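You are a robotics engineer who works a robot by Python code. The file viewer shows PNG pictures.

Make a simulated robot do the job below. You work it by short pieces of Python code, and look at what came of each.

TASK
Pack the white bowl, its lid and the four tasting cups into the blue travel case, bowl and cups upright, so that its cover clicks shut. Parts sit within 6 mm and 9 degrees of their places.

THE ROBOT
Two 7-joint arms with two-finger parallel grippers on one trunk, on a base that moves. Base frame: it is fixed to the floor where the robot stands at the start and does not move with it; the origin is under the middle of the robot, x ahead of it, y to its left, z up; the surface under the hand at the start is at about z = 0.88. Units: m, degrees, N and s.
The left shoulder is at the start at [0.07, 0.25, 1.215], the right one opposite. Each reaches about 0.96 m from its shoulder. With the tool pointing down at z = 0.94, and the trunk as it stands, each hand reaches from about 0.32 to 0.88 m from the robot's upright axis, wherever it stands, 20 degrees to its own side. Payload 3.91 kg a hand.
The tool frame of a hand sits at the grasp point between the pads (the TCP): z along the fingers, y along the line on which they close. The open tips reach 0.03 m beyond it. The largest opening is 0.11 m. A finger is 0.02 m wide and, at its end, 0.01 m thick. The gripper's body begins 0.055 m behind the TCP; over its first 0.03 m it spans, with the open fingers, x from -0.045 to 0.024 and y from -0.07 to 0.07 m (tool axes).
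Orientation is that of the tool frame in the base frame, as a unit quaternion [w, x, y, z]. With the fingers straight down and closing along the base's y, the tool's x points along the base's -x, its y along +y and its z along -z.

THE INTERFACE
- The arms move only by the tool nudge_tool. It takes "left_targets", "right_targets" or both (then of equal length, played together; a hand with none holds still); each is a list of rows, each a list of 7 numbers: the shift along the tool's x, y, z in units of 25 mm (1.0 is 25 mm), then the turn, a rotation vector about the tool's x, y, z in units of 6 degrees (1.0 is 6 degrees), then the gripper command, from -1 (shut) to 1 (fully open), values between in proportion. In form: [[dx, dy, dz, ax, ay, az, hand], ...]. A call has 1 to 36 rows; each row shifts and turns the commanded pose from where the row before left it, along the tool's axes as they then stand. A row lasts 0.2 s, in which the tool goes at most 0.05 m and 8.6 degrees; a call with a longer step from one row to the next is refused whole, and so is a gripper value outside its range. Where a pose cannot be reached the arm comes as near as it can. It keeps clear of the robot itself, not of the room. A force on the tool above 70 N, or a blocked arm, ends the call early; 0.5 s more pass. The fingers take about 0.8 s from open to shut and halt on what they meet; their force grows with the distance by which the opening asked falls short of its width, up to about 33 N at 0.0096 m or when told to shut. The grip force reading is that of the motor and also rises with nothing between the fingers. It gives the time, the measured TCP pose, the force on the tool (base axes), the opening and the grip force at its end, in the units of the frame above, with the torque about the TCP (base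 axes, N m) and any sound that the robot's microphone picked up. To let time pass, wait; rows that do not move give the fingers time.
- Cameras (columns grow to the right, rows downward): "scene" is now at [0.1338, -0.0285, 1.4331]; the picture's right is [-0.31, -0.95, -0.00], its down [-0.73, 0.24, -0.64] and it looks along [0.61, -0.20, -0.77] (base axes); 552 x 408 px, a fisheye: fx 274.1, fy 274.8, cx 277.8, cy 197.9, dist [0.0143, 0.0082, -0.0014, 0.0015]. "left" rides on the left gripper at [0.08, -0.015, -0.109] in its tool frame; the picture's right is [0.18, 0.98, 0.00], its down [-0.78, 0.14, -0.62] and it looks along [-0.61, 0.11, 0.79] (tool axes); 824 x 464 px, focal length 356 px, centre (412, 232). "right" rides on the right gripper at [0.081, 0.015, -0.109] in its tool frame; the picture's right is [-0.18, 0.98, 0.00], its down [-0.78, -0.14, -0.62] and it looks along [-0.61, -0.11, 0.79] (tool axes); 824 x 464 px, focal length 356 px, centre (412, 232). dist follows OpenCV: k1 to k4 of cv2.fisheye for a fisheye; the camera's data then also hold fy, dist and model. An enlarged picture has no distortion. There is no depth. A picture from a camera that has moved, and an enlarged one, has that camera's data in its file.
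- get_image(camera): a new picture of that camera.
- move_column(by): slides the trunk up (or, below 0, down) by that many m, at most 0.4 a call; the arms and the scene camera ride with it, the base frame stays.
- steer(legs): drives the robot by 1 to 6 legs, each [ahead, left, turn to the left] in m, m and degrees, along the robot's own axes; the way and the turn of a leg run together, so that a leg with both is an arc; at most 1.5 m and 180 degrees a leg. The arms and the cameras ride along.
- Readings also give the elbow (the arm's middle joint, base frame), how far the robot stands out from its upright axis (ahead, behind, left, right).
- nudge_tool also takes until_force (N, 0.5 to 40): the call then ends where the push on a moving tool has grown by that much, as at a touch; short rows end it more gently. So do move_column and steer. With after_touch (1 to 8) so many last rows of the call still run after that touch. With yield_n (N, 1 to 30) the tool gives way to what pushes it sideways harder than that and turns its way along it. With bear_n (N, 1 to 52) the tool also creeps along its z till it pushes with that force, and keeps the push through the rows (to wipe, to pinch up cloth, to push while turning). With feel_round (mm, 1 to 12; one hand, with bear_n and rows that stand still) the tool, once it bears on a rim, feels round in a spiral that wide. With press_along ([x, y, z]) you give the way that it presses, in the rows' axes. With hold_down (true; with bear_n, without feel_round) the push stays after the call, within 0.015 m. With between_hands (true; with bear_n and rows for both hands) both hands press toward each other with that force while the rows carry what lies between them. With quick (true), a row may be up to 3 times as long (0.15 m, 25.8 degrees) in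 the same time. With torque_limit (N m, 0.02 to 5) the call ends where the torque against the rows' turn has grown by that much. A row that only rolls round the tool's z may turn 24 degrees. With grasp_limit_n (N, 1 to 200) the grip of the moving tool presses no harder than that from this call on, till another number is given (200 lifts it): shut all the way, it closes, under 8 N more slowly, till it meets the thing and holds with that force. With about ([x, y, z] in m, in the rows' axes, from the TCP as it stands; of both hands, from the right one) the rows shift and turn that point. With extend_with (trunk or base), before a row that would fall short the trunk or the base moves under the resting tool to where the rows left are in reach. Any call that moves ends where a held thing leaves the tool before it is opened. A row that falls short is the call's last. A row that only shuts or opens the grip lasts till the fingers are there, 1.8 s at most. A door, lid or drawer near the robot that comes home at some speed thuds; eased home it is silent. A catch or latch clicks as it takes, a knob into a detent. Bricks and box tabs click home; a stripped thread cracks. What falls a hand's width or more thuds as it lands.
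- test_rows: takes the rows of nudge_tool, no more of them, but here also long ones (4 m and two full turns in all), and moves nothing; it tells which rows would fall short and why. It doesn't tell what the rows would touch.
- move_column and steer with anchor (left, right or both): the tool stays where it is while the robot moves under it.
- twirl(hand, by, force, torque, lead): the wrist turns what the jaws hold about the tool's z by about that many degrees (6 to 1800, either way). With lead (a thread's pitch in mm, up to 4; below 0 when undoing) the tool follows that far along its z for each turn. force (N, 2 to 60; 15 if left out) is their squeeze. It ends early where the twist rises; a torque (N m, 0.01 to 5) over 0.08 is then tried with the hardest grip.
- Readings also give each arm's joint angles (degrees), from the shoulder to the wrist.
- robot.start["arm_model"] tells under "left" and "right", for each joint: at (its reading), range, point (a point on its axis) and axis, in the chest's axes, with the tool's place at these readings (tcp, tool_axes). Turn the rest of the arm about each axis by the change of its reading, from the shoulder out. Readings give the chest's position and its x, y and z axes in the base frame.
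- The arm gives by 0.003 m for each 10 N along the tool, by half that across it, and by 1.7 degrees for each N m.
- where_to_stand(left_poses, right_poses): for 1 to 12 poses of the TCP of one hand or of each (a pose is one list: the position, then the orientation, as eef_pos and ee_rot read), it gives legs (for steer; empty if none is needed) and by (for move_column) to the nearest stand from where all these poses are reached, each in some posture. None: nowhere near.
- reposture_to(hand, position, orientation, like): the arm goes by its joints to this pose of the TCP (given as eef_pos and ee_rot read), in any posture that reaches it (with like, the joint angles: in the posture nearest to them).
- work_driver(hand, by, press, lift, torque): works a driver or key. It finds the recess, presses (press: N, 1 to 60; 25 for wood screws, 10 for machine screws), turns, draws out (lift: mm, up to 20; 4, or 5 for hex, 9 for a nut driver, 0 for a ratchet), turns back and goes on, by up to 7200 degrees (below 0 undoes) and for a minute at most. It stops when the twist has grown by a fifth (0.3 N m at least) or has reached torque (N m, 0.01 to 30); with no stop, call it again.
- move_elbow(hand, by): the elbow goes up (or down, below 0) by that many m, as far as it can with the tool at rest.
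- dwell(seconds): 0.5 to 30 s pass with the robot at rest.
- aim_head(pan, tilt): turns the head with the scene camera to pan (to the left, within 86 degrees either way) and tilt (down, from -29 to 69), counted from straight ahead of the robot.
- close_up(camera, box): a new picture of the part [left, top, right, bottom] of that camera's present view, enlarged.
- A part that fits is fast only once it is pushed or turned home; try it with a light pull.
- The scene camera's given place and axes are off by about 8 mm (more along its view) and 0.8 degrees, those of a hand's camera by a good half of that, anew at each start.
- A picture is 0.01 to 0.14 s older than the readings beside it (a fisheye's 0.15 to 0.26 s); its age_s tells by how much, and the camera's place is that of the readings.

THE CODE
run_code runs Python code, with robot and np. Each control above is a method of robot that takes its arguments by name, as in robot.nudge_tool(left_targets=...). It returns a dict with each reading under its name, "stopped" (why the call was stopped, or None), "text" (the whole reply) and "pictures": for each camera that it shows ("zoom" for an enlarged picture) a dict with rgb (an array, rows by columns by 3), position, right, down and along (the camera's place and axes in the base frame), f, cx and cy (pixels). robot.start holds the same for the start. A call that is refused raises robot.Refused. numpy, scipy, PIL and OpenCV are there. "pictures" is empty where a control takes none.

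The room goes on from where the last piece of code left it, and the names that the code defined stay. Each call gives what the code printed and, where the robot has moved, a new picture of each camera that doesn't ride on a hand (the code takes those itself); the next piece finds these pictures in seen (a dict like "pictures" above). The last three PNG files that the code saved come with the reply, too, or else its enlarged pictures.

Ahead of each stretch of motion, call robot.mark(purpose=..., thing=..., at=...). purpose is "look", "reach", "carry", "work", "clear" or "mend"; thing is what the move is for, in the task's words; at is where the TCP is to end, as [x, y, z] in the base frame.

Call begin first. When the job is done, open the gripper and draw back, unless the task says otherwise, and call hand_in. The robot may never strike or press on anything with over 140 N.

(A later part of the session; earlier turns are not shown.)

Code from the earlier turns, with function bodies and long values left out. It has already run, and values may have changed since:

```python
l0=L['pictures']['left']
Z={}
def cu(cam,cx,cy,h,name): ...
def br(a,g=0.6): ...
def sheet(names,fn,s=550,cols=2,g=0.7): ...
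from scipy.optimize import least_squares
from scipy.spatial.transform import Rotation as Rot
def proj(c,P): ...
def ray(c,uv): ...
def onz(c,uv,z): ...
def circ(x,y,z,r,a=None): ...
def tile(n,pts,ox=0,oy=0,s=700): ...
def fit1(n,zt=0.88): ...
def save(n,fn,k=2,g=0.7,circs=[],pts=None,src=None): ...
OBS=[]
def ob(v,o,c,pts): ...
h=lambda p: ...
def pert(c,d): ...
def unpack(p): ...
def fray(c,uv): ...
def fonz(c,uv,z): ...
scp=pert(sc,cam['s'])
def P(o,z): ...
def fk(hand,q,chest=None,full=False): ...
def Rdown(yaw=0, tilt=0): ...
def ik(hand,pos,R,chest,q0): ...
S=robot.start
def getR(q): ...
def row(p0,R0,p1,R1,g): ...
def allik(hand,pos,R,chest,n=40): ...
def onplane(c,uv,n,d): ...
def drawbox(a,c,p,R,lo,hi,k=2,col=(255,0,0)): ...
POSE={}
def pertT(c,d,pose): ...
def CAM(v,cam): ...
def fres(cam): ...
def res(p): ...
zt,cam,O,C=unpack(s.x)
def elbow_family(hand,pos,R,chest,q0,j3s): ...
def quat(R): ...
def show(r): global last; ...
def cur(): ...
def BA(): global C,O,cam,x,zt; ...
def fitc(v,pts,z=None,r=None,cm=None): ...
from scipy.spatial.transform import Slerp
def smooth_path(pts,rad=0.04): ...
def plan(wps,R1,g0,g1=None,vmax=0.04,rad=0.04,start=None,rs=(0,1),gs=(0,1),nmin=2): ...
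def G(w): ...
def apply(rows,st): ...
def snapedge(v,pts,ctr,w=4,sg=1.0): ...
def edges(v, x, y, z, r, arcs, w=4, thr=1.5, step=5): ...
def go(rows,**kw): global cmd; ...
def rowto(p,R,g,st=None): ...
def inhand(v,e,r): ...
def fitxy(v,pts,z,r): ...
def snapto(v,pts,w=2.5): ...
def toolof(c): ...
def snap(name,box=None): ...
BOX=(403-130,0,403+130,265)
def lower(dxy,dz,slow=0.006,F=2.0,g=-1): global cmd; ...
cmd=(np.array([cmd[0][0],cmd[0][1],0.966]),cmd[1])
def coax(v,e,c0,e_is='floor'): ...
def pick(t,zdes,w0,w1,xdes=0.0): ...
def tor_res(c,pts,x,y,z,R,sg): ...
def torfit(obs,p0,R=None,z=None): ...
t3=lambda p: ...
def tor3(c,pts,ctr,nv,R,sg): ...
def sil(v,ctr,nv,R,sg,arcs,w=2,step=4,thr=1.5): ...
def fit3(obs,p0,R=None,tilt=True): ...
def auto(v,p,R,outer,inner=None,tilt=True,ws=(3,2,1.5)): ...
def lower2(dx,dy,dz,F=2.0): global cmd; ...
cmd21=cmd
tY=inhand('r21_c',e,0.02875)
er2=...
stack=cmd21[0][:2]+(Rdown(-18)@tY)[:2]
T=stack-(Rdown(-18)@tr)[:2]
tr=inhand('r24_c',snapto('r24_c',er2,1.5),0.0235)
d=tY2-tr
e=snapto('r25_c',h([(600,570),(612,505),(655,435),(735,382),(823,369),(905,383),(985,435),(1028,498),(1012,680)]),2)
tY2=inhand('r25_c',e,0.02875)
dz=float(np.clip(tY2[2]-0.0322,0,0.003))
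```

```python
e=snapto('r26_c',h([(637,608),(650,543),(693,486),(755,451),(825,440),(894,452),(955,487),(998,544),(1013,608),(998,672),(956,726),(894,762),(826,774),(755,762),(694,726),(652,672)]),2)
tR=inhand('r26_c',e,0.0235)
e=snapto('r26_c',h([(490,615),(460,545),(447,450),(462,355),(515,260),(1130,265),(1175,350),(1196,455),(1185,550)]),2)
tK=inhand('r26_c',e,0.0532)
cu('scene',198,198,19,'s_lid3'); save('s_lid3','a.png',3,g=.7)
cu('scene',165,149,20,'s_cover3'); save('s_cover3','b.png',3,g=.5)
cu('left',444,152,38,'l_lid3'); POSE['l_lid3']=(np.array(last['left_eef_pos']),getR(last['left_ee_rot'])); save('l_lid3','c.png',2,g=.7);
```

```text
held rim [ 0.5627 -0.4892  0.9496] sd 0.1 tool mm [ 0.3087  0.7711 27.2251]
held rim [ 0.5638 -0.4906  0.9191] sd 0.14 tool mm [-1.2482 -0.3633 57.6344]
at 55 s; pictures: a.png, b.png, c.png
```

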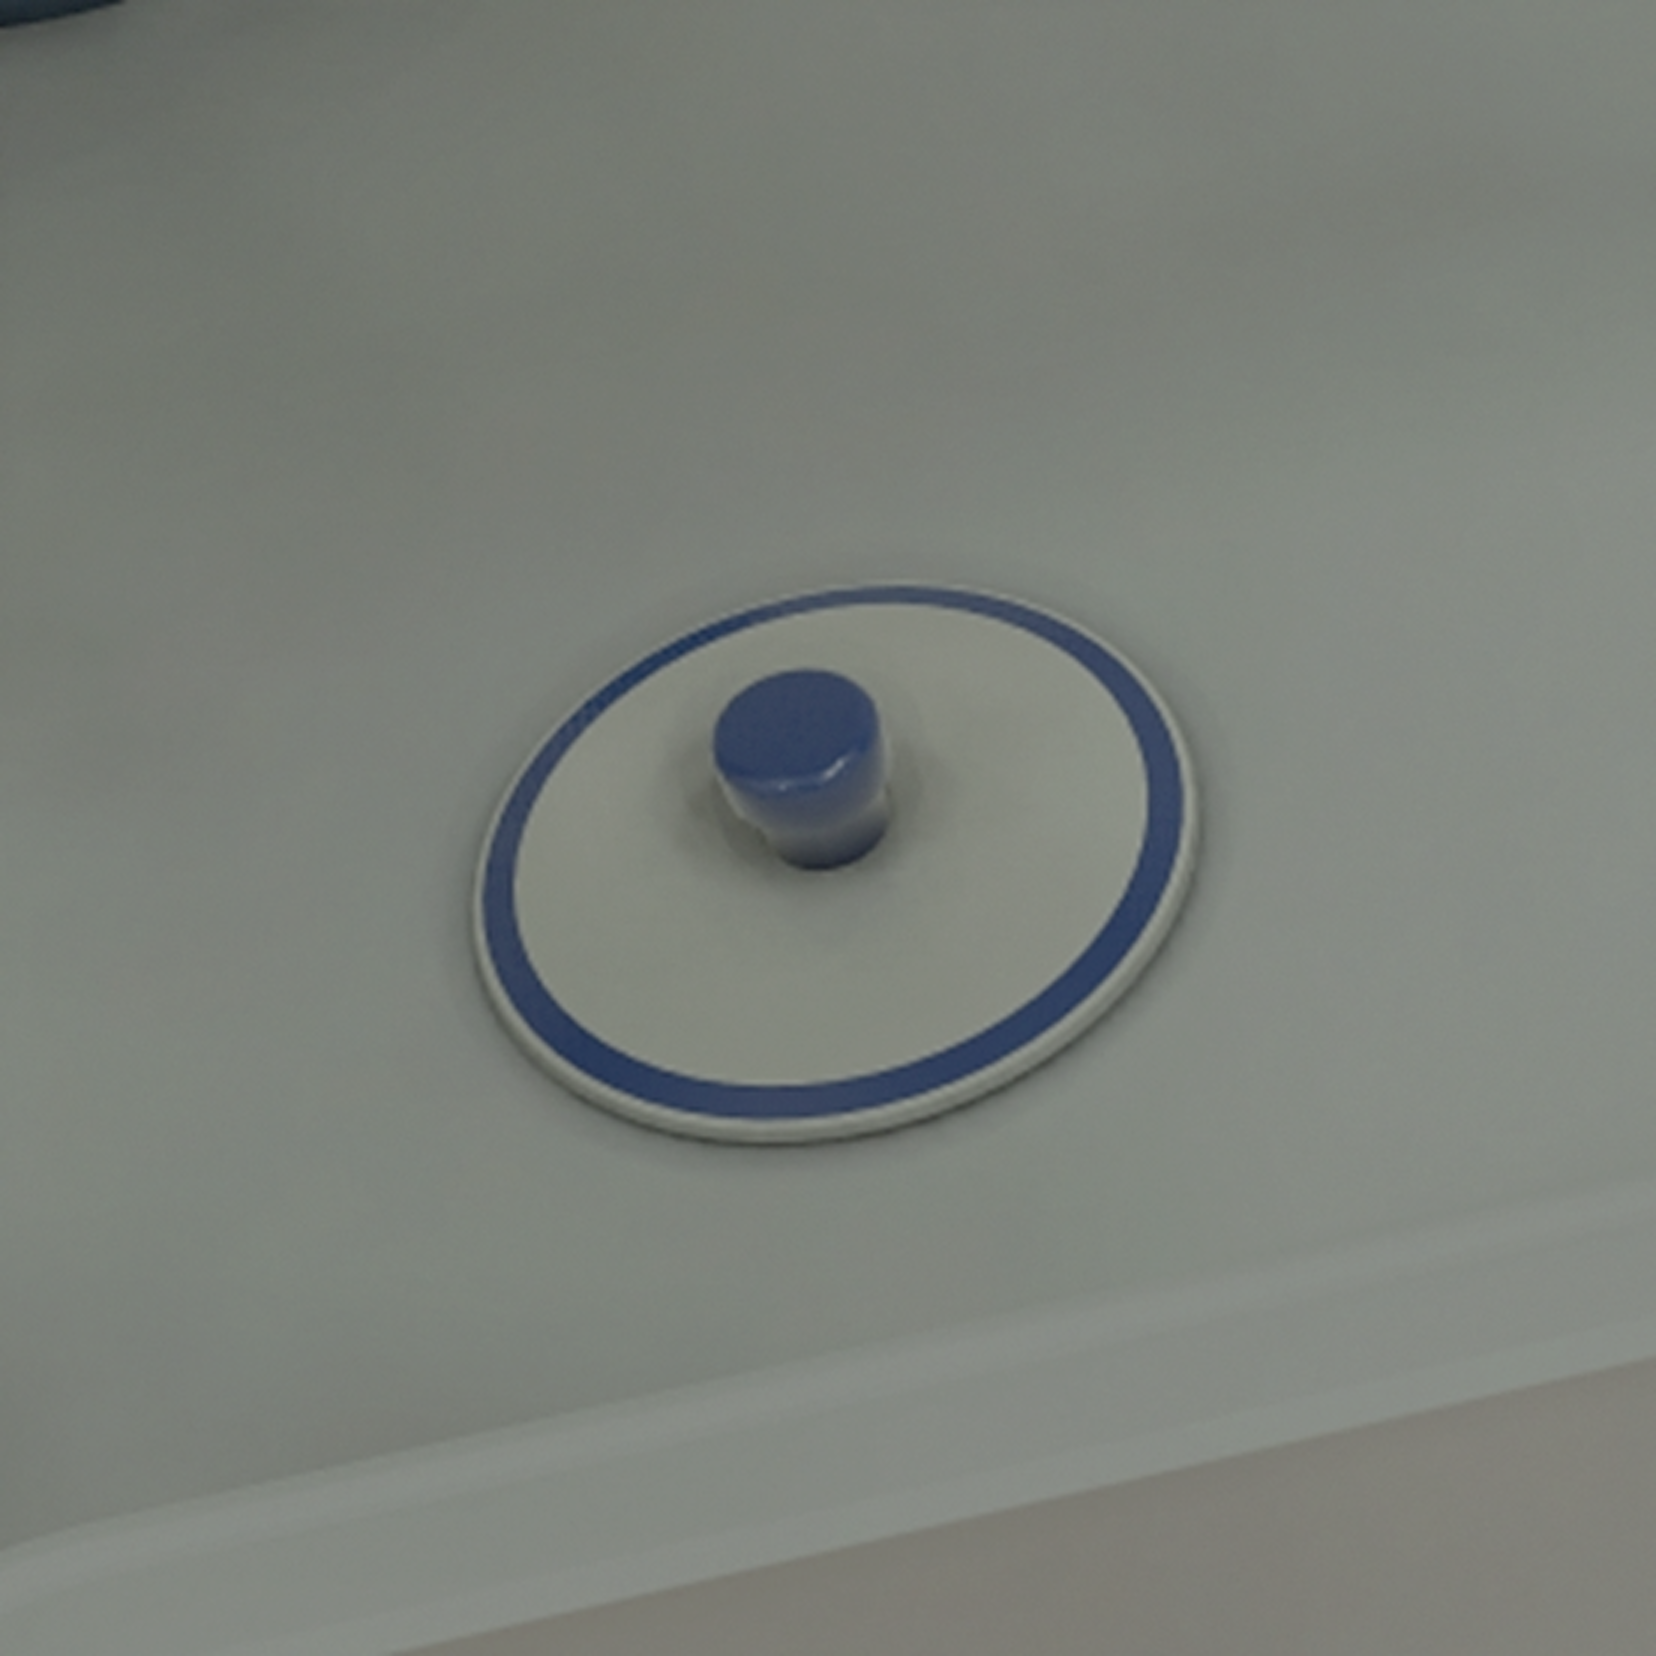

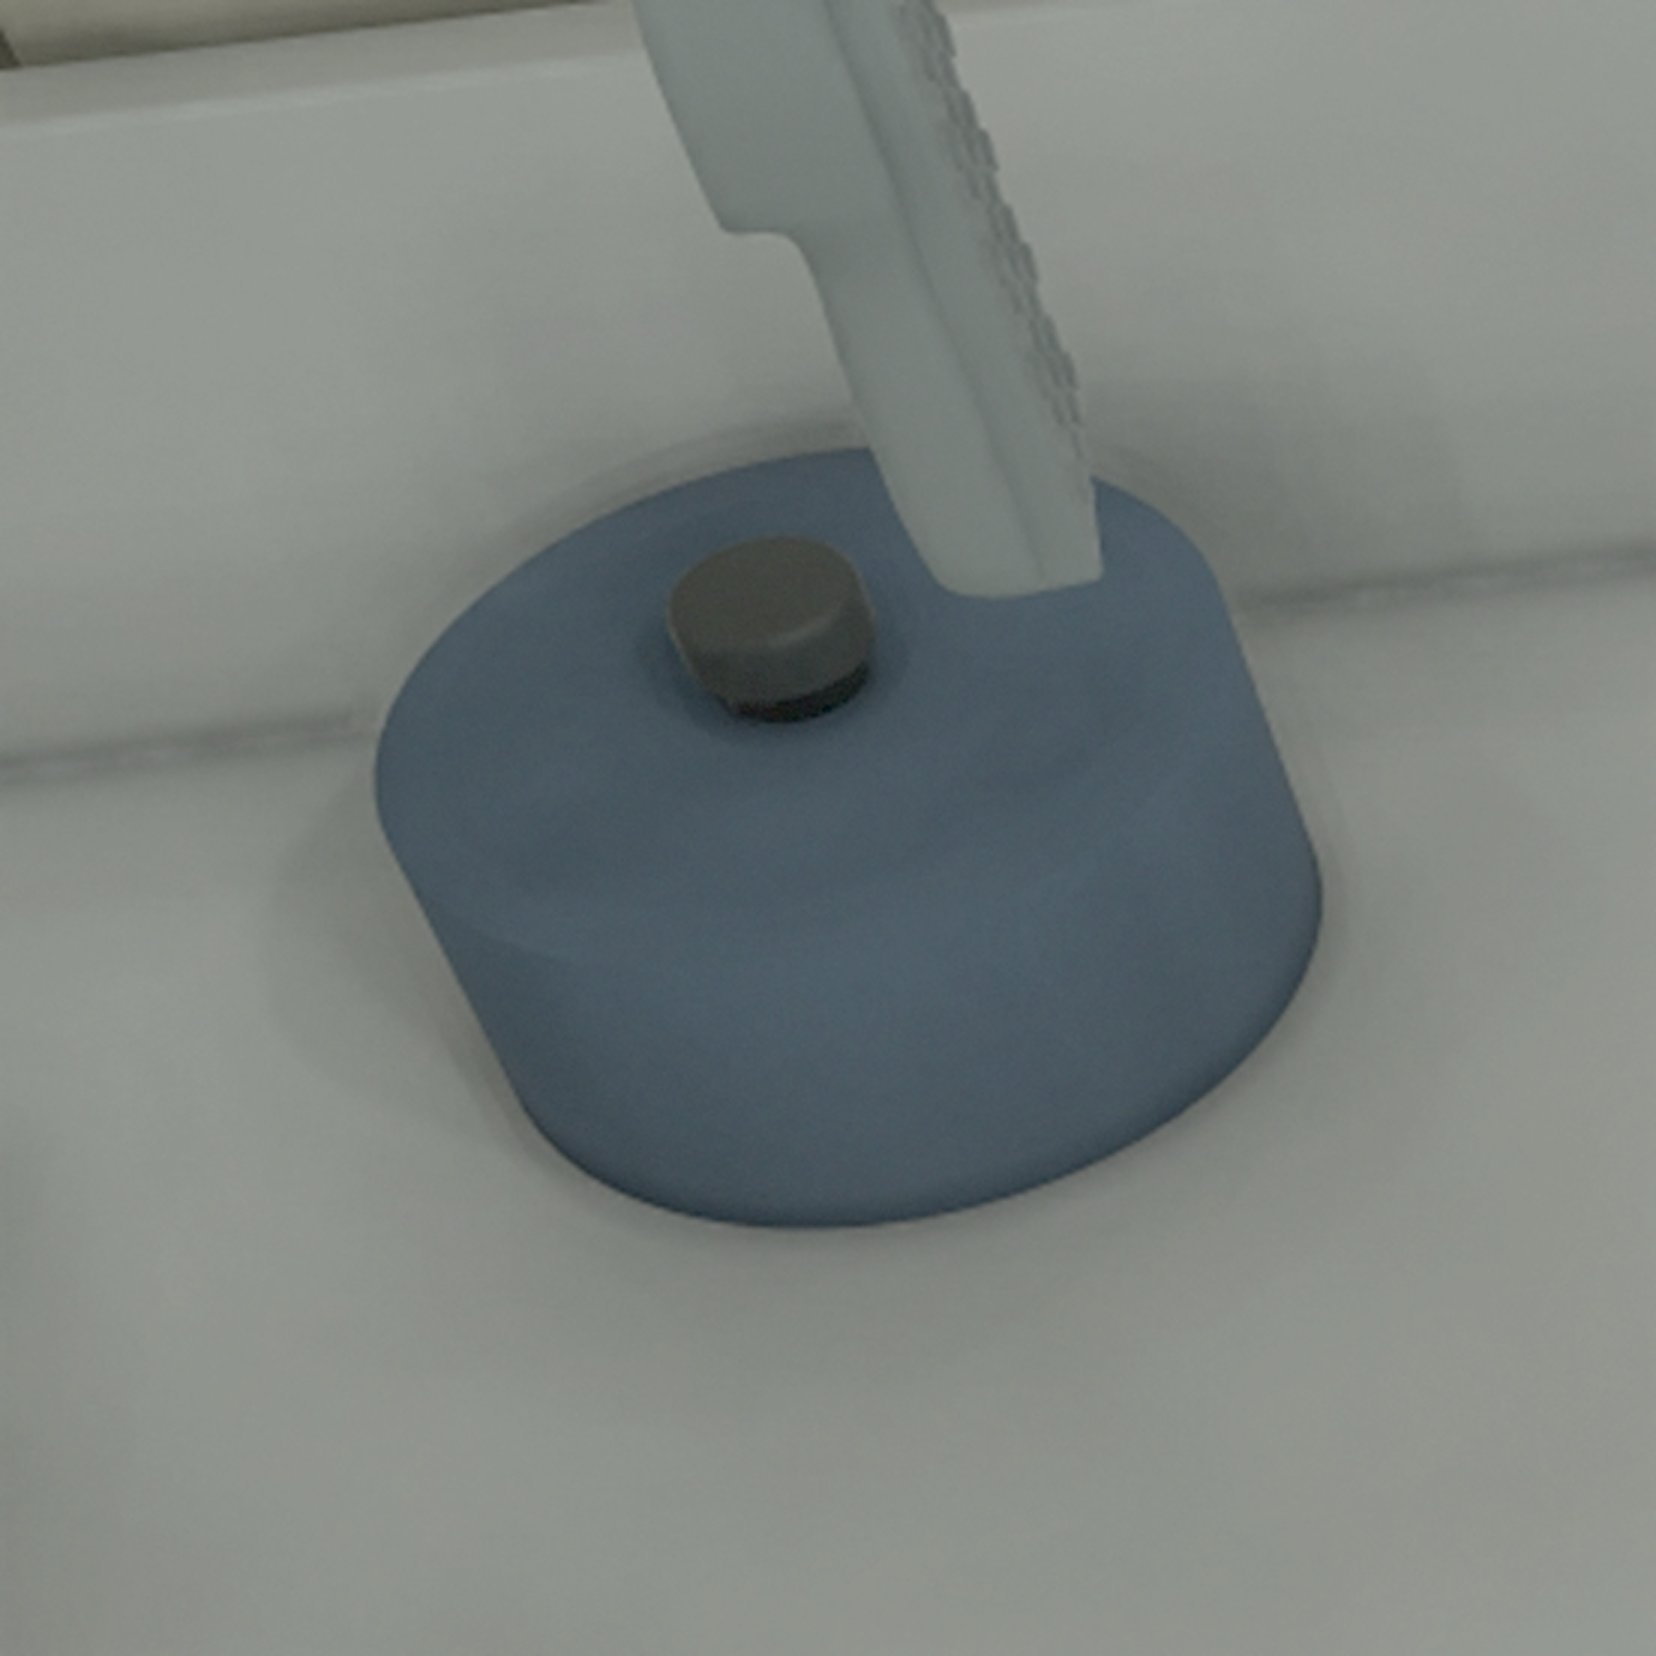

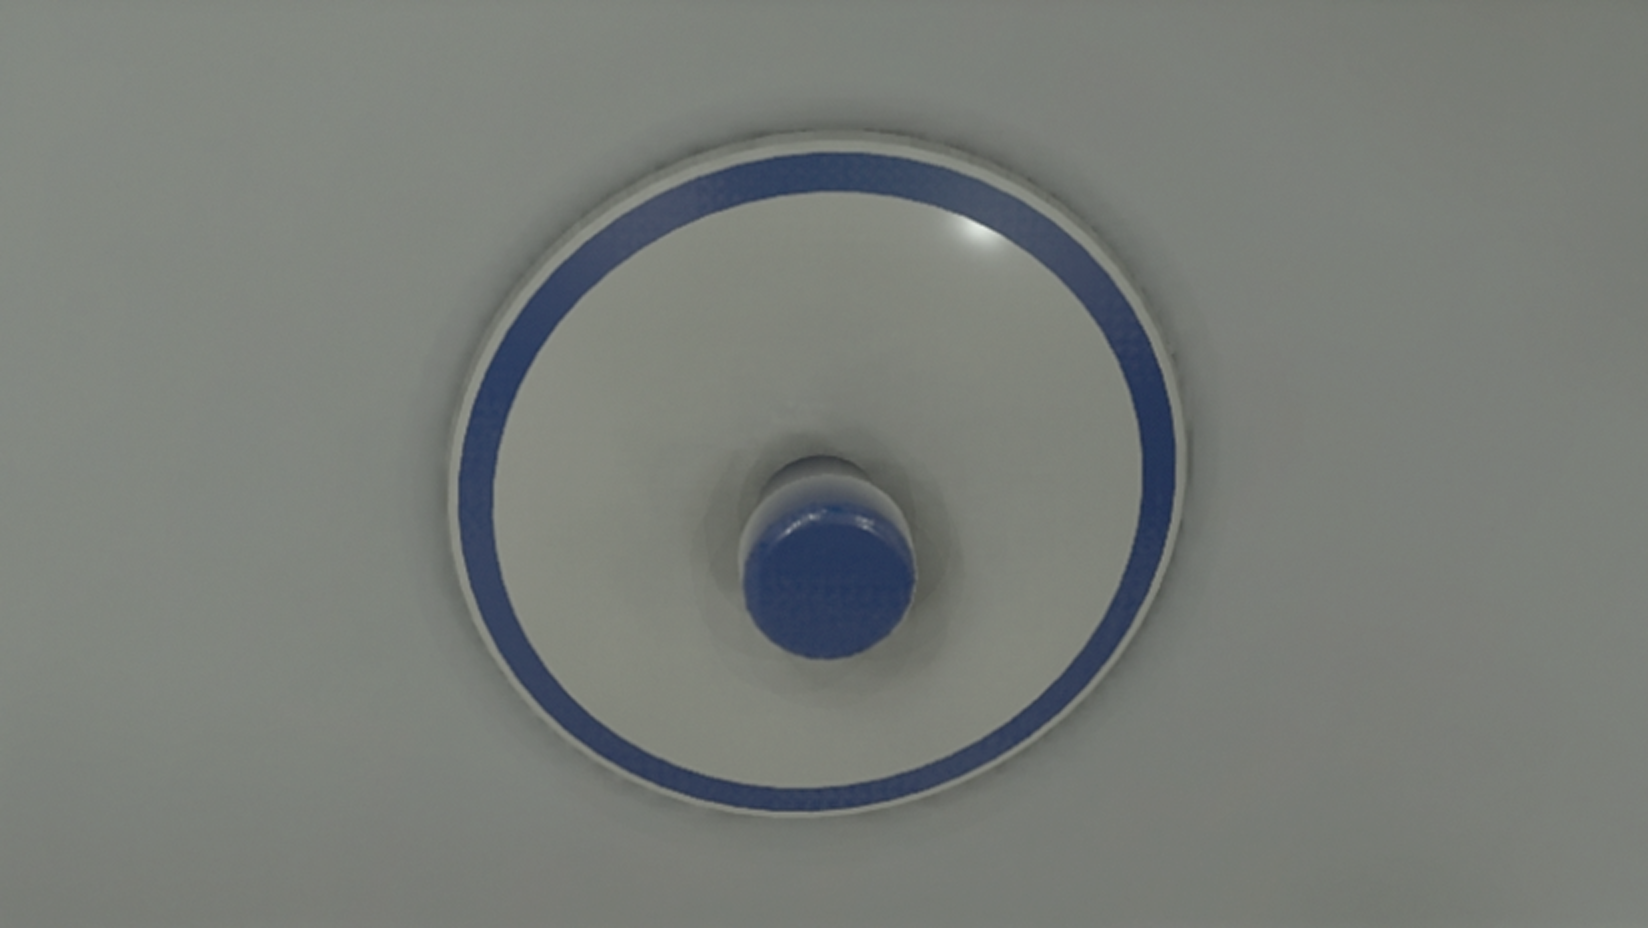

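```python
def prof(views,init,z0key,z0):
    ks=list(init); vs=list(views)
    def f(p):
        r=[]
        for i,v in enumerate(vs):
            c=CAM(v,cam); ctr=p[2*i:2*i+2]
            for k,e in views[v].items():
                z,rr=p[2*len(vs)+2*ks.index(k):][:2]
                r+=list((np.hypot(*(onz(c,e,zt+z)[:,:2]-ctr).T)-rr)*1000)
        r.append((p[2*len(vs)+2*ks.index(z0key)]-z0)*1e5)
        return np.array(r)
    c0=onz(CAM(vs[0],cam),np.concatenate(list(views[vs[0]].values())),zt+.02).mean(0)[:2]
    s=least_squares(f,np.r_[np.tile(c0,len(vs)),np.ravel([init[k] for k in ks])],x_scale=.001)
    print('ctr',s.x[:2*len(vs)],'sd',np.std(s.fun))
    for k,v in zip(ks,s.x[2*len(vs):].reshape(-1,2)): print('  ',k,(v*1000).round(1))
rl={o[2]:o[3] for o in OBS if o[0]=='r_lid'}
prof({'s_lid3':dict(bo=snapto('s_lid3',t3([(483,900),(540,755),(700,630),(890,586),(1080,633),(1184,800),(1120,965),(950,1083),(770,1119),(570,1062)]),1.5),
  bi=snapto('s_lid3',t3([(514,885),(570,752),(715,643),(890,602),(1060,648),(1148,800),(1085,950),(940,1052),(775,1085),(595,1035)]),1.5),
  bot=t3([(474,930),(540,1062),(650,1126),(775,1144),(950,1109),(1110,1005),(1190,870)]),
  ktop=snapto('s_lid3',t3([(713,745),(735,700),(805,668),(855,682),(877,715)]),1.5),
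  kbase=t3([(775,848),(795,865),(822,870),(860,859),(884,835)])),
 'l_lid3':dict(bo=snapto('l_lid3',h([(458,490),(500,338),(620,215),(840,152),(1040,215),(1140,322),(1176,470),(1130,630),(1000,758),(810,811),(610,760),(495,640)]),1.5),
  bi=snapto('l_lid3',h([(493,495),(535,355),(645,245),(838,191),(1015,245),(1108,338),(1143,475),(1102,620),(985,738),(812,788),(630,742),(528,635)]),1.5),
  ktop=snapto('l_lid3',h([(743,585),(760,630),(826,660),(890,633),(916,580)]),1.5),
  kbase=h([(768,485),(790,463),(822,455),(852,464),(868,480)])),'r_lid':rl},
 dict(bo=(.003,.04),bi=(.004,.036),bot=(0.0003,.041),ktop=(.023,.009),kbase=(.006,.007)),'bot',0.0003)
rc={o[2]:o[3] for o in OBS if o[0]=='r_cover'}
prof({'s_cover3':dict(top=snapto('s_cover3',t3([(375,775),(395,700),(470,605),(600,518),(750,463),(860,448),(1105,481),(1175,525),(1212,575)]),1.5),
  bot=snapto('s_cover3',t3([(535,1120),(600,1180),(700,1217),(810,1227),(950,1209),(1100,1156),(1230,1070),(1300,985),(1323,900)]),1.5),
  ktop=t3([(668,610),(690,568),(735,543),(780,535),(825,545),(855,570)]),
  kbase=t3([(732,710),(760,721),(790,722),(830,710),(862,685)])),'r_cover':rc},
 dict(top=(.045,.053),bot=(0.0005,.053),ktop=(.06,.012),kbase=(.048,.01)),'bot',0.0005)
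```

```text
ctr [0.6254 0.0395 0.6255 0.0395 0.6255 0.0401] sd 0.13303046361621212
   bo [ 2.6 39.8]
   bi [ 3.9 36. ]
   bot [ 0.3 41.2]
   ktop [22.9  9.1]
   kbase [5.6 6.5]
ctr [0.8527 0.1169 0.853  0.1172] sd 0.55078528931468
   top [45.8 52.5]
   bot [ 0.5 53.3]
   ktop [61.1 11.9]
   kbase [48.   9.4]
at 55 s; pictures: none, as the robot has not moved
```

```python
ch=(np.array(last['chest position']),np.array(last['chest axes']).T)
def Rx(a): return Rot.from_euler('x',a,degrees=True).as_matrix()
def Rz(a): return Rot.from_euler('z',a,degrees=True).as_matrix()
def track(hand,q,poses,n=8,pr_=True):
    p0,R0=fk(hand,q,ch); q=np.array(q,float)
    for p1,R1 in poses:
        sp=Slerp([0,1],Rot.from_matrix([R0,R1]))
        for t in np.linspace(0,1,n+1)[1:]:
            q,e=ik(hand,p0+(np.array(p1)-p0)*t,sp(t).as_matrix(),ch,q)
        p0,R0=np.array(p1),R1
        if pr_: print('  ',hand,q.round(0),round(e,1),'elbow',fk(hand,q,ch,True)[2][3].round(2))
    return q
qL=last['left_joint angles']; qR=last['right_joint angles']; print(qL,last['left_eef_pos'],last['left_ee_rot'])
for a,yaw in ((90,0),(70,0),(110,0),(70,-15),(90,15)):
    H=np.array([0.56,-0.12,1.12])
    RR=Rz(yaw)@Rx(a)@Rdown(0); RL=Rz(yaw)@Rx(a-180)@Rdown(0)
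    print(a,yaw)
    track('left',qL,[([0.6255,0.0395,0.92],Rdown(0)),([0.62,0.03,1.0],Rdown(0)),(H-RL[:,2]*0.04,RL)])
    track('right',qR,[([0.562,-0.49,1.03],Rdown(-18)),(H-RR[:,2]*0.025,RR)])
```

```text
[108.7, 15.0, -82.9, 96.6, -70.7, 99.3, -95.7] [0.5006, -0.0283, 1.2161] [0.0, 0.0, 1.0, 0.0]
90 0
   left [  85.   19.  -99.   83.  -93.   79. -115.] 0.0 elbow [0.45 0.36 1.18]
   left [  91.   19.  -96.   86.  -88.   85. -113.] 0.0 elbow [0.46 0.36 1.22]
   left [  53.   26.  -56.  102.  -62.   35. -143.] 0.0 elbow [0.37 0.41 1.  ]
   right [  84.   71.  -81.   96.  -92.   93. -138.] 0.0 elbow [ 0.22 -0.62  1.2 ]
   right [  54.   55.  -56.  104.  -26.   48. -170.] 0.0 elbow [ 0.27 -0.57  1.08]
70 0
   left [  85.   19.  -99.   83.  -93.   79. -115.] 0.0 elbow [0.45 0.36 1.18]
   left [  91.   19.  -96.   86.  -88.   85. -113.] 0.0 elbow [0.46 0.36 1.22]
   left [  36.   15.  -42.   97.  -49.   40. -167.] 0.0 elbow [0.31 0.34 0.91]
   right [  84.   71.  -81.   96.  -92.   93. -138.] 0.0 elbow [ 0.22 -0.62  1.2 ]
   right [  68.   56.  -64.  106.  -45.   52. -149.] 0.0 elbow [ 0.29 -0.57  1.13]
110 0
   left [  85.   19.  -99.   83.  -93.   79. -115.] 0.0 elbow [0.45 0.36 1.18]
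   left [  91.   19.  -96.   86.  -88.   85. -113.] 0.0 elbow [0.46 0.36 1.22]
   left [  71.   28.  -67.  103.  -74.   41. -121.] 0.0 elbow [0.41 0.42 1.1 ]
   right [  84.   71.  -81.   96.  -92.   93. -138.] 0.0 elbow [ 0.22 -0.62  1.2 ]
   right [  29.   37.  -27.  101.  -31.   57. -170.] 0.0 elbow [ 0.24 -0.48  0.94]
70 -15
   left [  85.   19.  -99.   83.  -93.   79. -115.] 0.0 elbow [0.45 0.36 1.18]
   left [  91.   19.  -96.   86.  -88.   85. -113.] 0.0 elbow [0.46 0.36 1.22]
   left [  43.   13.  -44.   85.  -39.   58. -170.] 0.0 elbow [0.35 0.33 0.94]
   right [  84.   71.  -81.   96.  -92.   93. -138.] 0.0 elbow [ 0.22 -0.62  1.2 ]
   right [  69.   62.  -68.  116.  -58.   35. -131.] 0.0 elbow [ 0.27 -0.59  1.15]
90 15
   left [  85.   19.  -99.   83.  -93.   79. -115.] 0.0 elbow [0.45 0.36 1.18]
   left [  91.   19.  -96.   86.  -88.   85. -113.] 0.0 elbow [0.46 0.36 1.22]
   left [  59.   31.  -68.  112. -104.   14.  -99.] 0.0 elbow [0.38 0.44 1.04]
   right [  84.   71.  -81.   96.  -92.   93. -138.] 0.0 elbow [ 0.22 -0.62  1.2 ]
   right [  56.   48.  -55.   93.  -26.   68. -170.] 0.0 elbow [ 0.31 -0.53  1.07]
at 55 s; pictures: none, as the robot has not moved
```

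```python
for H,a,yaw,rl_,rr_ in (([0.58,-0.10,1.17],90,0,0,30),([0.58,-0.10,1.17],90,0,0,-30),([0.58,-0.10,1.17],90,0,30,-45),([0.58,-0.10,1.17],90,0,-30,-20),([0.56,-0.06,1.15],95,-5,-30,-30),([0.56,-0.06,1.15],95,-5,30,30)):
    H=np.array(H)
    RR=Rz(yaw)@Rx(a)@Rdown(rr_); RL=Rz(yaw)@Rx(a-180)@Rdown(rl_)
    print(H,a,yaw,rl_,rr_)
    q=track('left',qL,[([0.6255,0.0395,0.92],Rdown(0)),([0.62,0.03,1.0],Rdown(0))],pr_=False); track('left',q,[(H-RL[:,2]*0.04,RL)],n=12)
    q=track('right',qR,[([0.562,-0.49,1.03],Rdown(-18))],pr_=False); track('right',q,[(H-RR[:,2]*0.025,RR)],n=12)
print('mugs',fonz(scp,np.array([(245,800),(110,815)])/3,zt),fonz(scp,np.array([(190,730),(55,755)])/3,zt+0.1))
```

```text
[ 0.58 -0.1   1.17] 90 0 0 30
   left [  59.   27.  -54.  100.  -59.   38. -141.] 0.0 elbow [0.39 0.42 1.03]
   right [  40.   32.  -20.  102.  -60.   66. -170.] 0.0 elbow [ 0.31 -0.45  0.96]
[ 0.58 -0.1   1.17] 90 0 0 -30
   left [  59.   27.  -54.  100.  -59.   38. -141.] 0.0 elbow [0.39 0.42 1.03]
   right [  62.   52.  -60.  102.  -25.   47. -135.] 0.0 elbow [ 0.31 -0.56  1.1 ]
[ 0.58 -0.1   1.17] 90 0 30 -45
   left [  61.   28.  -57.  100.  -55.   35. -113.] 0.0 elbow [0.39 0.42 1.05]
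   right [  64.   53.  -61.  102.  -24.   46. -121.] 0.0 elbow [ 0.31 -0.56  1.11]
[ 0.58 -0.1   1.17] 90 0 -30 -20
   left [  57.   26.  -52.  100.  -61.   39. -169.] 0.0 elbow [0.39 0.41 1.03]
   right [  62.   52.  -58.  102.  -26.   47. -144.] 0.0 elbow [ 0.31 -0.55  1.1 ]
[ 0.56 -0.06  1.15] 95 -5 -30 -30
   left [  54.   29.  -48.  102.  -61.   50. -170.] 0.0 elbow [0.37 0.43 1.02]
   right [  55.   50.  -58.  109.  -26.   34. -138.] 0.0 elbow [ 0.3  -0.55  1.07]
[ 0.56 -0.06  1.15] 95 -5 30 30
   left [  62.   34.  -58.  102.  -50.   43. -117.] 0.0 elbow [0.38 0.46 1.06]
   right [  33.   30.  -22.  109.  -65.   55. -170.] 0.0 elbow [ 0.28 -0.44  0.93]
mugs [[0.5051 0.3783 0.8802]
 [0.5232 0.546  0.8802]] [[0.5122 0.3671 0.9802]
 [0.5249 0.5266 0.9802]]
at 55 s; pictures: none, as the robot has not moved
```

```python
H=np.array([0.58,-0.08,1.19]); RR=Rx(105)@Rdown(-40); RL=Rx(-75)@Rdown(10)
q=track('left',qL,[([0.6255,0.0395,0.92],Rdown(0)),([0.62,0.03,1.0],Rdown(0)),(H-RL[:,2]*0.042,RL)],n=12)
q=track('right',qR,[([0.562,-0.49,1.02],Rdown(-18)),(H-RR[:,2]*0.08,RR),(H-RR[:,2]*0.024,RR),([0.562,-0.49,1.05],Rdown(-40)),([0.562,-0.49,0.98],Rdown(-40))],n=12)
cmdL=(np.array([0.5,-0.028,1.217]),Rdown(0))
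Lc=np.array([0.6255,0.0397])
rowsR=plan([[*cmd[0][:2],1.06],H-RR[:,2]*0.085],RR,G(0.053),G(0.1),vmax=0.04,rad=0.06,start=cmd,rs=(0.1,1),gs=(0.15,0.6))
rowsL=plan([[*Lc,1.01],[*Lc,0.945]],Rdown(0),1,G(0.04),vmax=0.04,rad=0.06,start=cmdL,nmin=len(rowsR),gs=(0.1,0.7))
print(len(rowsR),len(rowsL)); print(robot.test_rows(left_targets=rowsL,right_targets=rowsR)['text'])
```

```text
left [  85.   19.  -99.   83.  -93.   79. -115.] 0.0 elbow [0.45 0.36 1.18]
   left [  91.   19.  -96.   86.  -88.   85. -113.] 0.0 elbow [0.46 0.36 1.22]
   left [  73.   32.  -62.  101.  -63.   44. -117.] 0.0 elbow [0.41 0.45 1.12]
   right [  83.   71.  -82.   96.  -92.   92. -138.] 0.0 elbow [ 0.22 -0.62  1.2 ]
   right [  55.   53.  -57.  100.   -6.   50. -143.] 0.0 elbow [ 0.28 -0.56  1.08]
   right [  58.   48.  -59.  102.   -8.   43. -141.] 0.0 elbow [ 0.31 -0.54  1.08]
   right [  90.   71.  -87.   96.  -90.   94. -116.] 0.0 elbow [ 0.22 -0.62  1.22]
   right [  84.   71.  -90.   95.  -92.   85. -116.] 0.0 elbow [ 0.22 -0.62  1.2 ]
17 17
every row is in reach
at 55 s; pictures: scene
```

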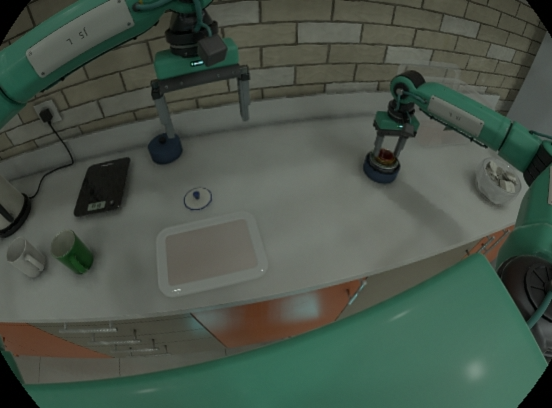

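```python
def go2(rl=None,rr=None,**kw):
    global cmd,cmdL
    a={}
    if rl is not None: a['left_targets']=rl
    if rr is not None: a['right_targets']=rr
    r=robot.nudge_tool(**a,**kw)
    if rl is not None: cmdL=apply(rl,cmdL)
    if rr is not None: cmd=apply(rr,cmd)
    show(r); print({k:r[k] for k in r if k.startswith('left_')},r['right_elbow'])
    print('cmdR',cmd[0],'cmdL',cmdL[0]); return r
pl0=np.array(S['left_eef_pos']); Rl0=getR(S['left_ee_rot'])
MPl=Rl0.T@(l0['position']-pl0); MRl=Rl0.T@np.stack([l0['right'],l0['down'],l0['along']],1)
def snapL(name,box=None):
    if box is None: c=robot.get_image(camera='left')['pictures']['left']
    else: c=robot.close_up(camera='left',box=[int(v) for v in box])['pictures']['zoom']
    Z[name]=c; U,_,V=np.linalg.svd(np.stack([c['right'],c['down'],c['along']],1)@MRl.T); R=U@V
    POSE[name]=(c['position']-R@MPl,R); return c
robot.mark(purpose='reach',thing="white bowl's lid",at=[float(Lc[0]),float(Lc[1]),0.922])
r=go2(rowsL,rowsR)
snapL('l27',BOX); save('l27','a.png',2,g=.7,src=CAM('l27',cam),circs=[(*Lc,zt+0.0026,0.0398),(*Lc,zt+0.0229,0.0091)]);
cu('scene',383,161,20,'s27'); save('s27','b.png',2,g=.6);
```

```text
{'stopped': None, 'clock': 59.1, 'right_eef_pos': [0.5802, -0.1611, 1.168], 'right_ee_rot': [-0.272, 0.207, 0.572, 0.746], 'right_contact_force': [0.4, -0.1, 0.2], 'right_moment': [0.01, -0.01, 0.0], 'right_opening': 0.1005, 'right_gripper_force': 0.0, 'right_joint angles': [54.8, 53.9, -56.2, 100.7, -5.6, 50.2, -143.1], 'robot x, y, heading': [0.0016, -0.0009, -0.2], 'chest position': [0.0043, -0.0008, 1.2154]}
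["left joints allow a turn about the tool's z of: [50.0, -290.0]", "right joints allow a turn about the tool's z of: [360.0, -70.0]"]
{'left_eef_pos': [0.6241, 0.041, 0.9449], 'left_ee_rot': [0.0, 0.0, 1.0, 0.003], 'left_contact_force': [0.1, 0.7, 0.9], 'left_moment': [0.01, 0.0, -0.01], 'left_opening': 0.0405, 'left_gripper_force': 0.2, 'left_joint angles': [86.9, 19.8, -97.1, 85.3, -92.6, 81.7, -114.1], 'left_elbow': [0.451, 0.3659, 1.1942]} [0.2805, -0.5616, 1.0825]
cmdR [ 0.58   -0.1621  1.168 ] cmdL [0.6255 0.0397 0.945 ]
at 59 s; pictures: scene, a.png, b.png
```

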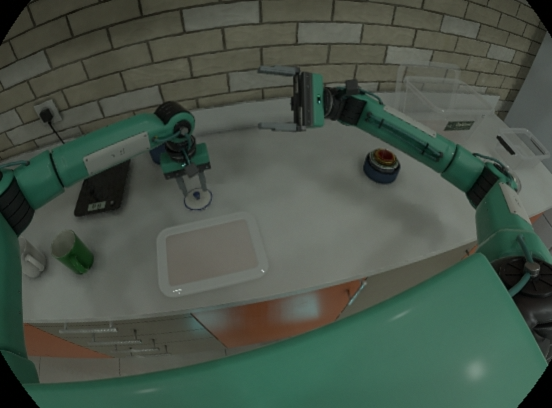

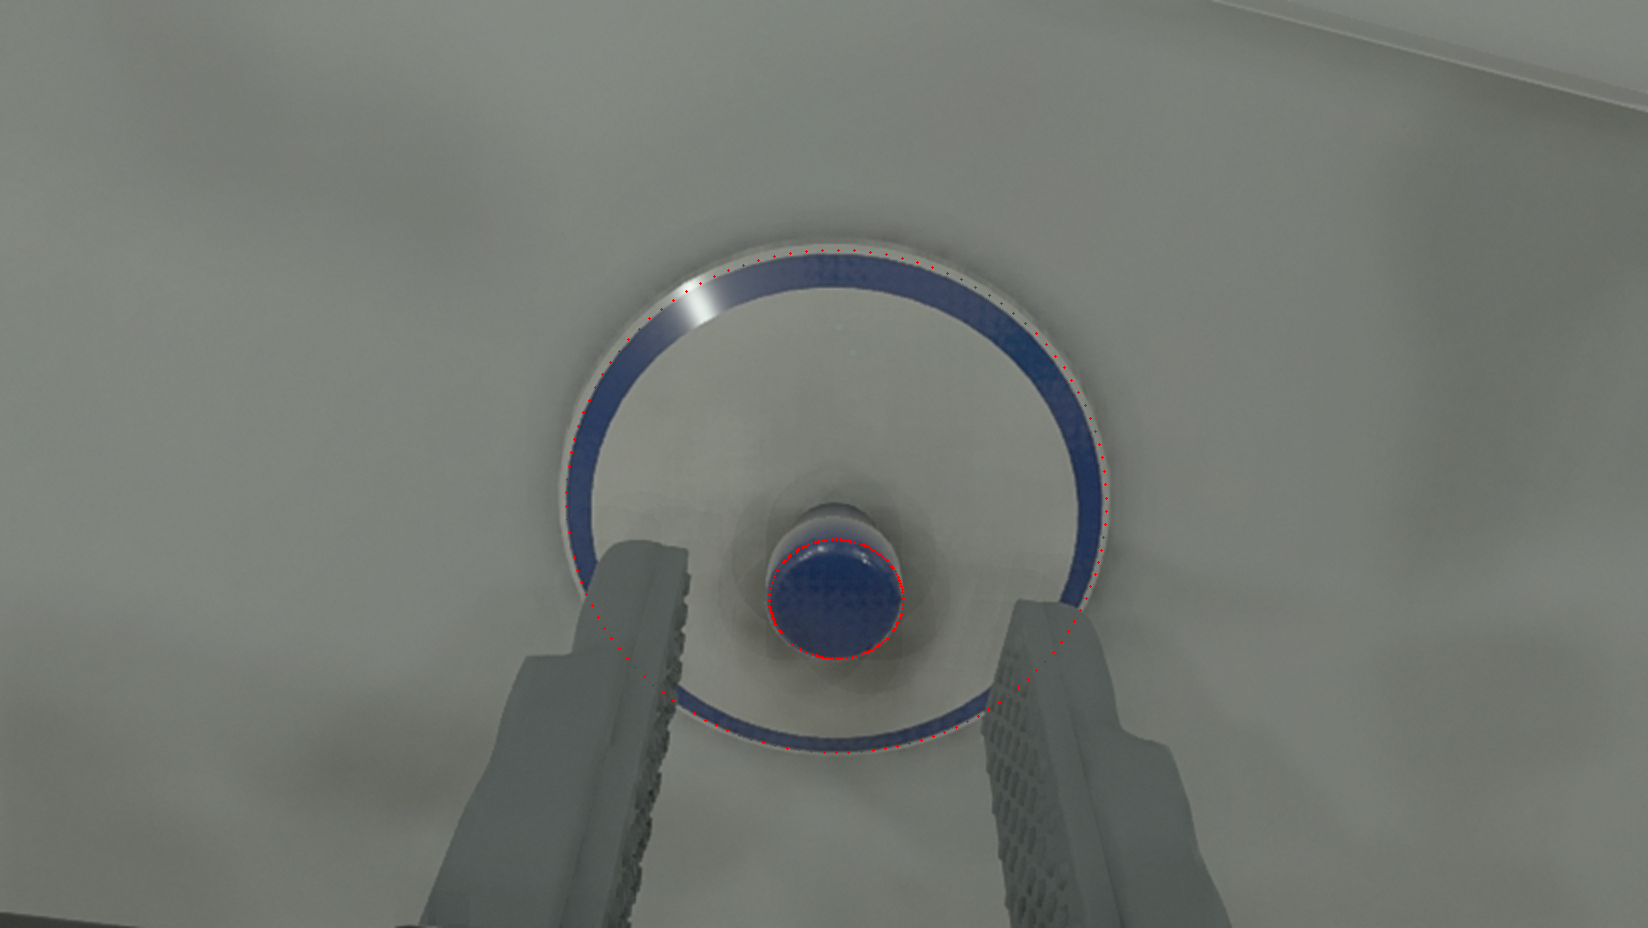

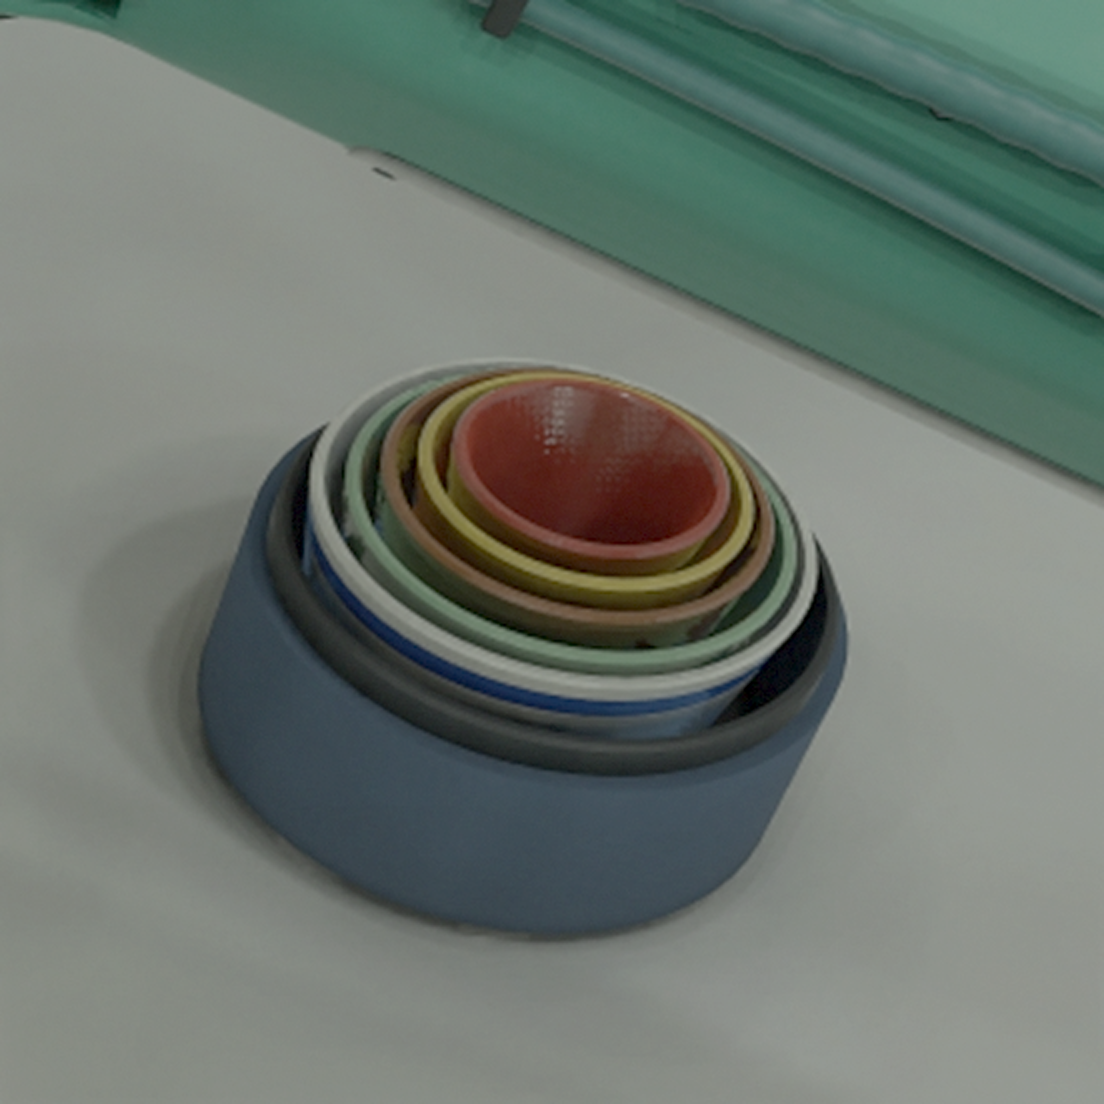

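```python
e=snapto('l27',h([(566,495),(585,405),(640,332),(760,263),(835,253),(930,271),(1020,325),(1080,405),(1103,495),(1092,570),(950,730),(835,751),(720,726)]),1.5)
t=inhand('l27',e,0.0398)
d=np.array([t[0],t[1],t[2]-0.0395])/0.025
r=go2([[*(d*0.6),0,0,0,G(0.038)],[*(d*0.4),0,0,0,G(0.032)],[0,0,0,0,0,0,-1]],grasp_limit_n=15)
snapL('l28',BOX); save('l28','a.png',2,g=.7);
```

```text
held rim [0.6263 0.0395 0.8818] sd 0.03 tool mm [-1.8025 -1.4056 62.8818]
{'stopped': None, 'clock': 61.1, 'right_eef_pos': [0.5802, -0.1611, 1.1679], 'right_ee_rot': [-0.271, 0.207, 0.573, 0.745], 'right_contact_force': [-0.2, 0.4, 0.5], 'right_moment': [-0.01, 0.03, 0.02], 'right_opening': 0.1005, 'right_gripper_force': 0.1, 'right_joint angles': [54.8, 53.9, -56.2, 100.7, -5.6, 50.2, -143.1], 'robot x, y, heading': [0.0016, -0.0009, -0.2], 'chest position': [0.0044, -0.0008, 1.2154]}
["left joints allow a turn about the tool's z of: [50.0, -290.0]"]
{'left_eef_pos': [0.6287, 0.0384, 0.9225], 'left_ee_rot': [-0.001, 0.0, 1.0, 0.002], 'left_contact_force': [-0.6, 0.6, 0.3], 'left_moment': [-0.01, -0.04, -0.02], 'left_opening': 0.0178, 'left_gripper_force': 12.9, 'left_joint angles': [85.0, 19.1, -97.9, 83.7, -93.8, 80.1, -114.7], 'left_elbow': [0.4515, 0.3624, 1.1787]} [0.2805, -0.5616, 1.0825]
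cmdR [ 0.58   -0.1621  1.168 ] cmdL [0.6273 0.0383 0.9216]
at 61 s; pictures: scene, a.png
```

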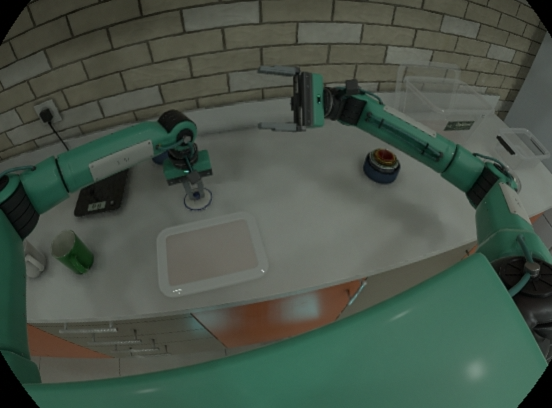

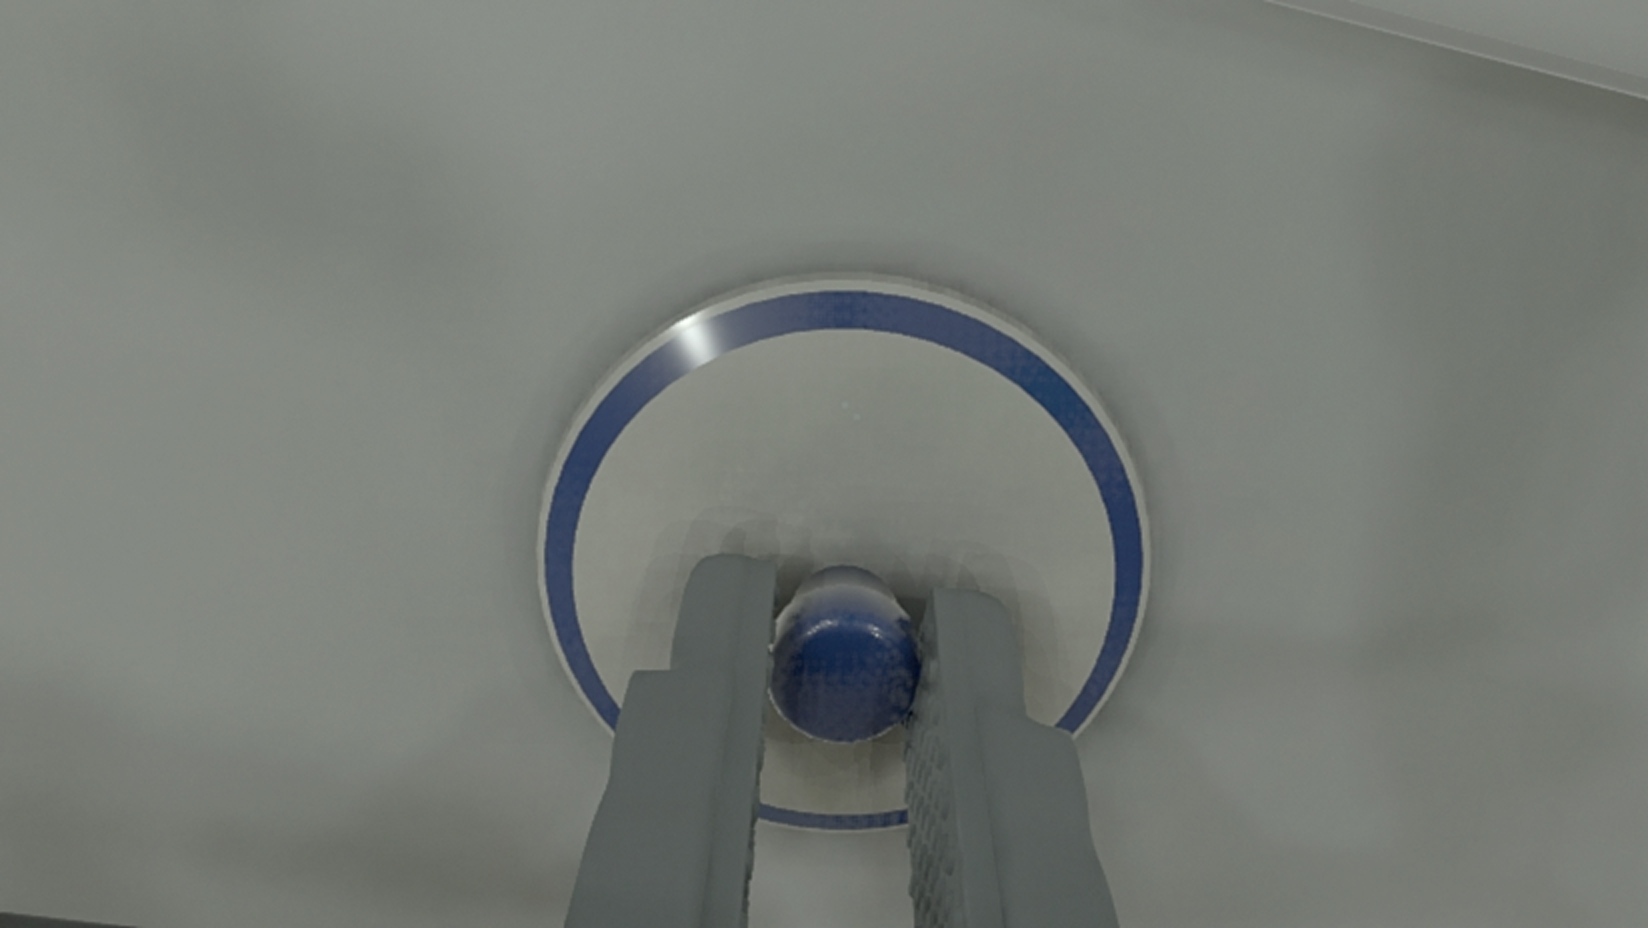

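```python
def sim(hand,q,rows,st,every=1):
    p,R=st; out=[]
    for i,rw in enumerate(rows):
        p,R=apply([rw],(p,R)); q,e=ik(hand,p,R,ch,np.array(q,float)); pts=fk(hand,q,ch,True)[2]
        out.append((q,e,pts[3],pts[5]))
    print(hand,'end q',q.round(0),'max err',round(max(o[1] for o in out),1),'min elbow z',round(min(o[2][2] for o in out),3),'end elbow',out[-1][2].round(2),'max wrist z',round(max(o[3][2] for o in out),2)); return q
TL=H-RL[:,2]*0.041
rowsL=plan([[*cmdL[0][:2],1.06],TL],RL,-1,vmax=0.032,rad=0.07,start=cmdL,rs=(0.12,1))
sim('left',last['left_joint angles'],rowsL,cmdL)
t=robot.test_rows(left_targets=rowsL); print(len(rowsL),t['text'])
if 'every row' in t['text']:
    robot.mark(purpose='carry',thing="white bowl's lid",at=[float(v) for v in TL])
    r=go2(rowsL)
    snap('r29_c',BOX); save('r29_c','a.png',2,g=.7);
    snapL('l29',BOX); save('l29','b.png',2,g=.7);
```

```text
left end q [  73.   32.  -62.  101.  -63.   44. -117.] max err 0.0 min elbow z 1.122 end elbow [0.41 0.45 1.12] max wrist z 1.25
13 every row is in reach
{'stopped': None, 'clock': 64.2, 'right_eef_pos': [0.5803, -0.1608, 1.168], 'right_ee_rot': [-0.271, 0.207, 0.573, 0.745], 'right_contact_force': [-0.1, 0.5, 0.1], 'right_moment': [0.02, -0.01, 0.0], 'right_opening': 0.1005, 'right_gripper_force': 0.0, 'right_joint angles': [54.5, 53.8, -56.3, 100.5, -5.6, 50.4, -143.4], 'robot x, y, heading': [0.0016, -0.0009, -0.2], 'chest position': [0.0049, -0.0003, 1.219]}
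["left joints allow a turn about the tool's z of: [60.0, -360.0]"]
{'left_eef_pos': [0.5803, -0.0401, 1.2006], 'left_ee_rot': [-0.055, -0.07, 0.789, -0.607], 'left_contact_force': [0.2, 0.0, -1.1], 'left_moment': [0.05, -0.02, -0.02], 'left_opening': 0.0178, 'left_gripper_force': 12.8, 'left_joint angles': [72.6, 32.2, -61.8, 101.9, -63.7, 43.9, -116.3], 'left_elbow': [0.4035, 0.4501, 1.1229]} [0.2826, -0.5645, 1.084]
cmdR [ 0.58   -0.1621  1.168 ] cmdL [ 0.58   -0.0404  1.2006]
at 64 s; pictures: scene, a.png, b.png
```

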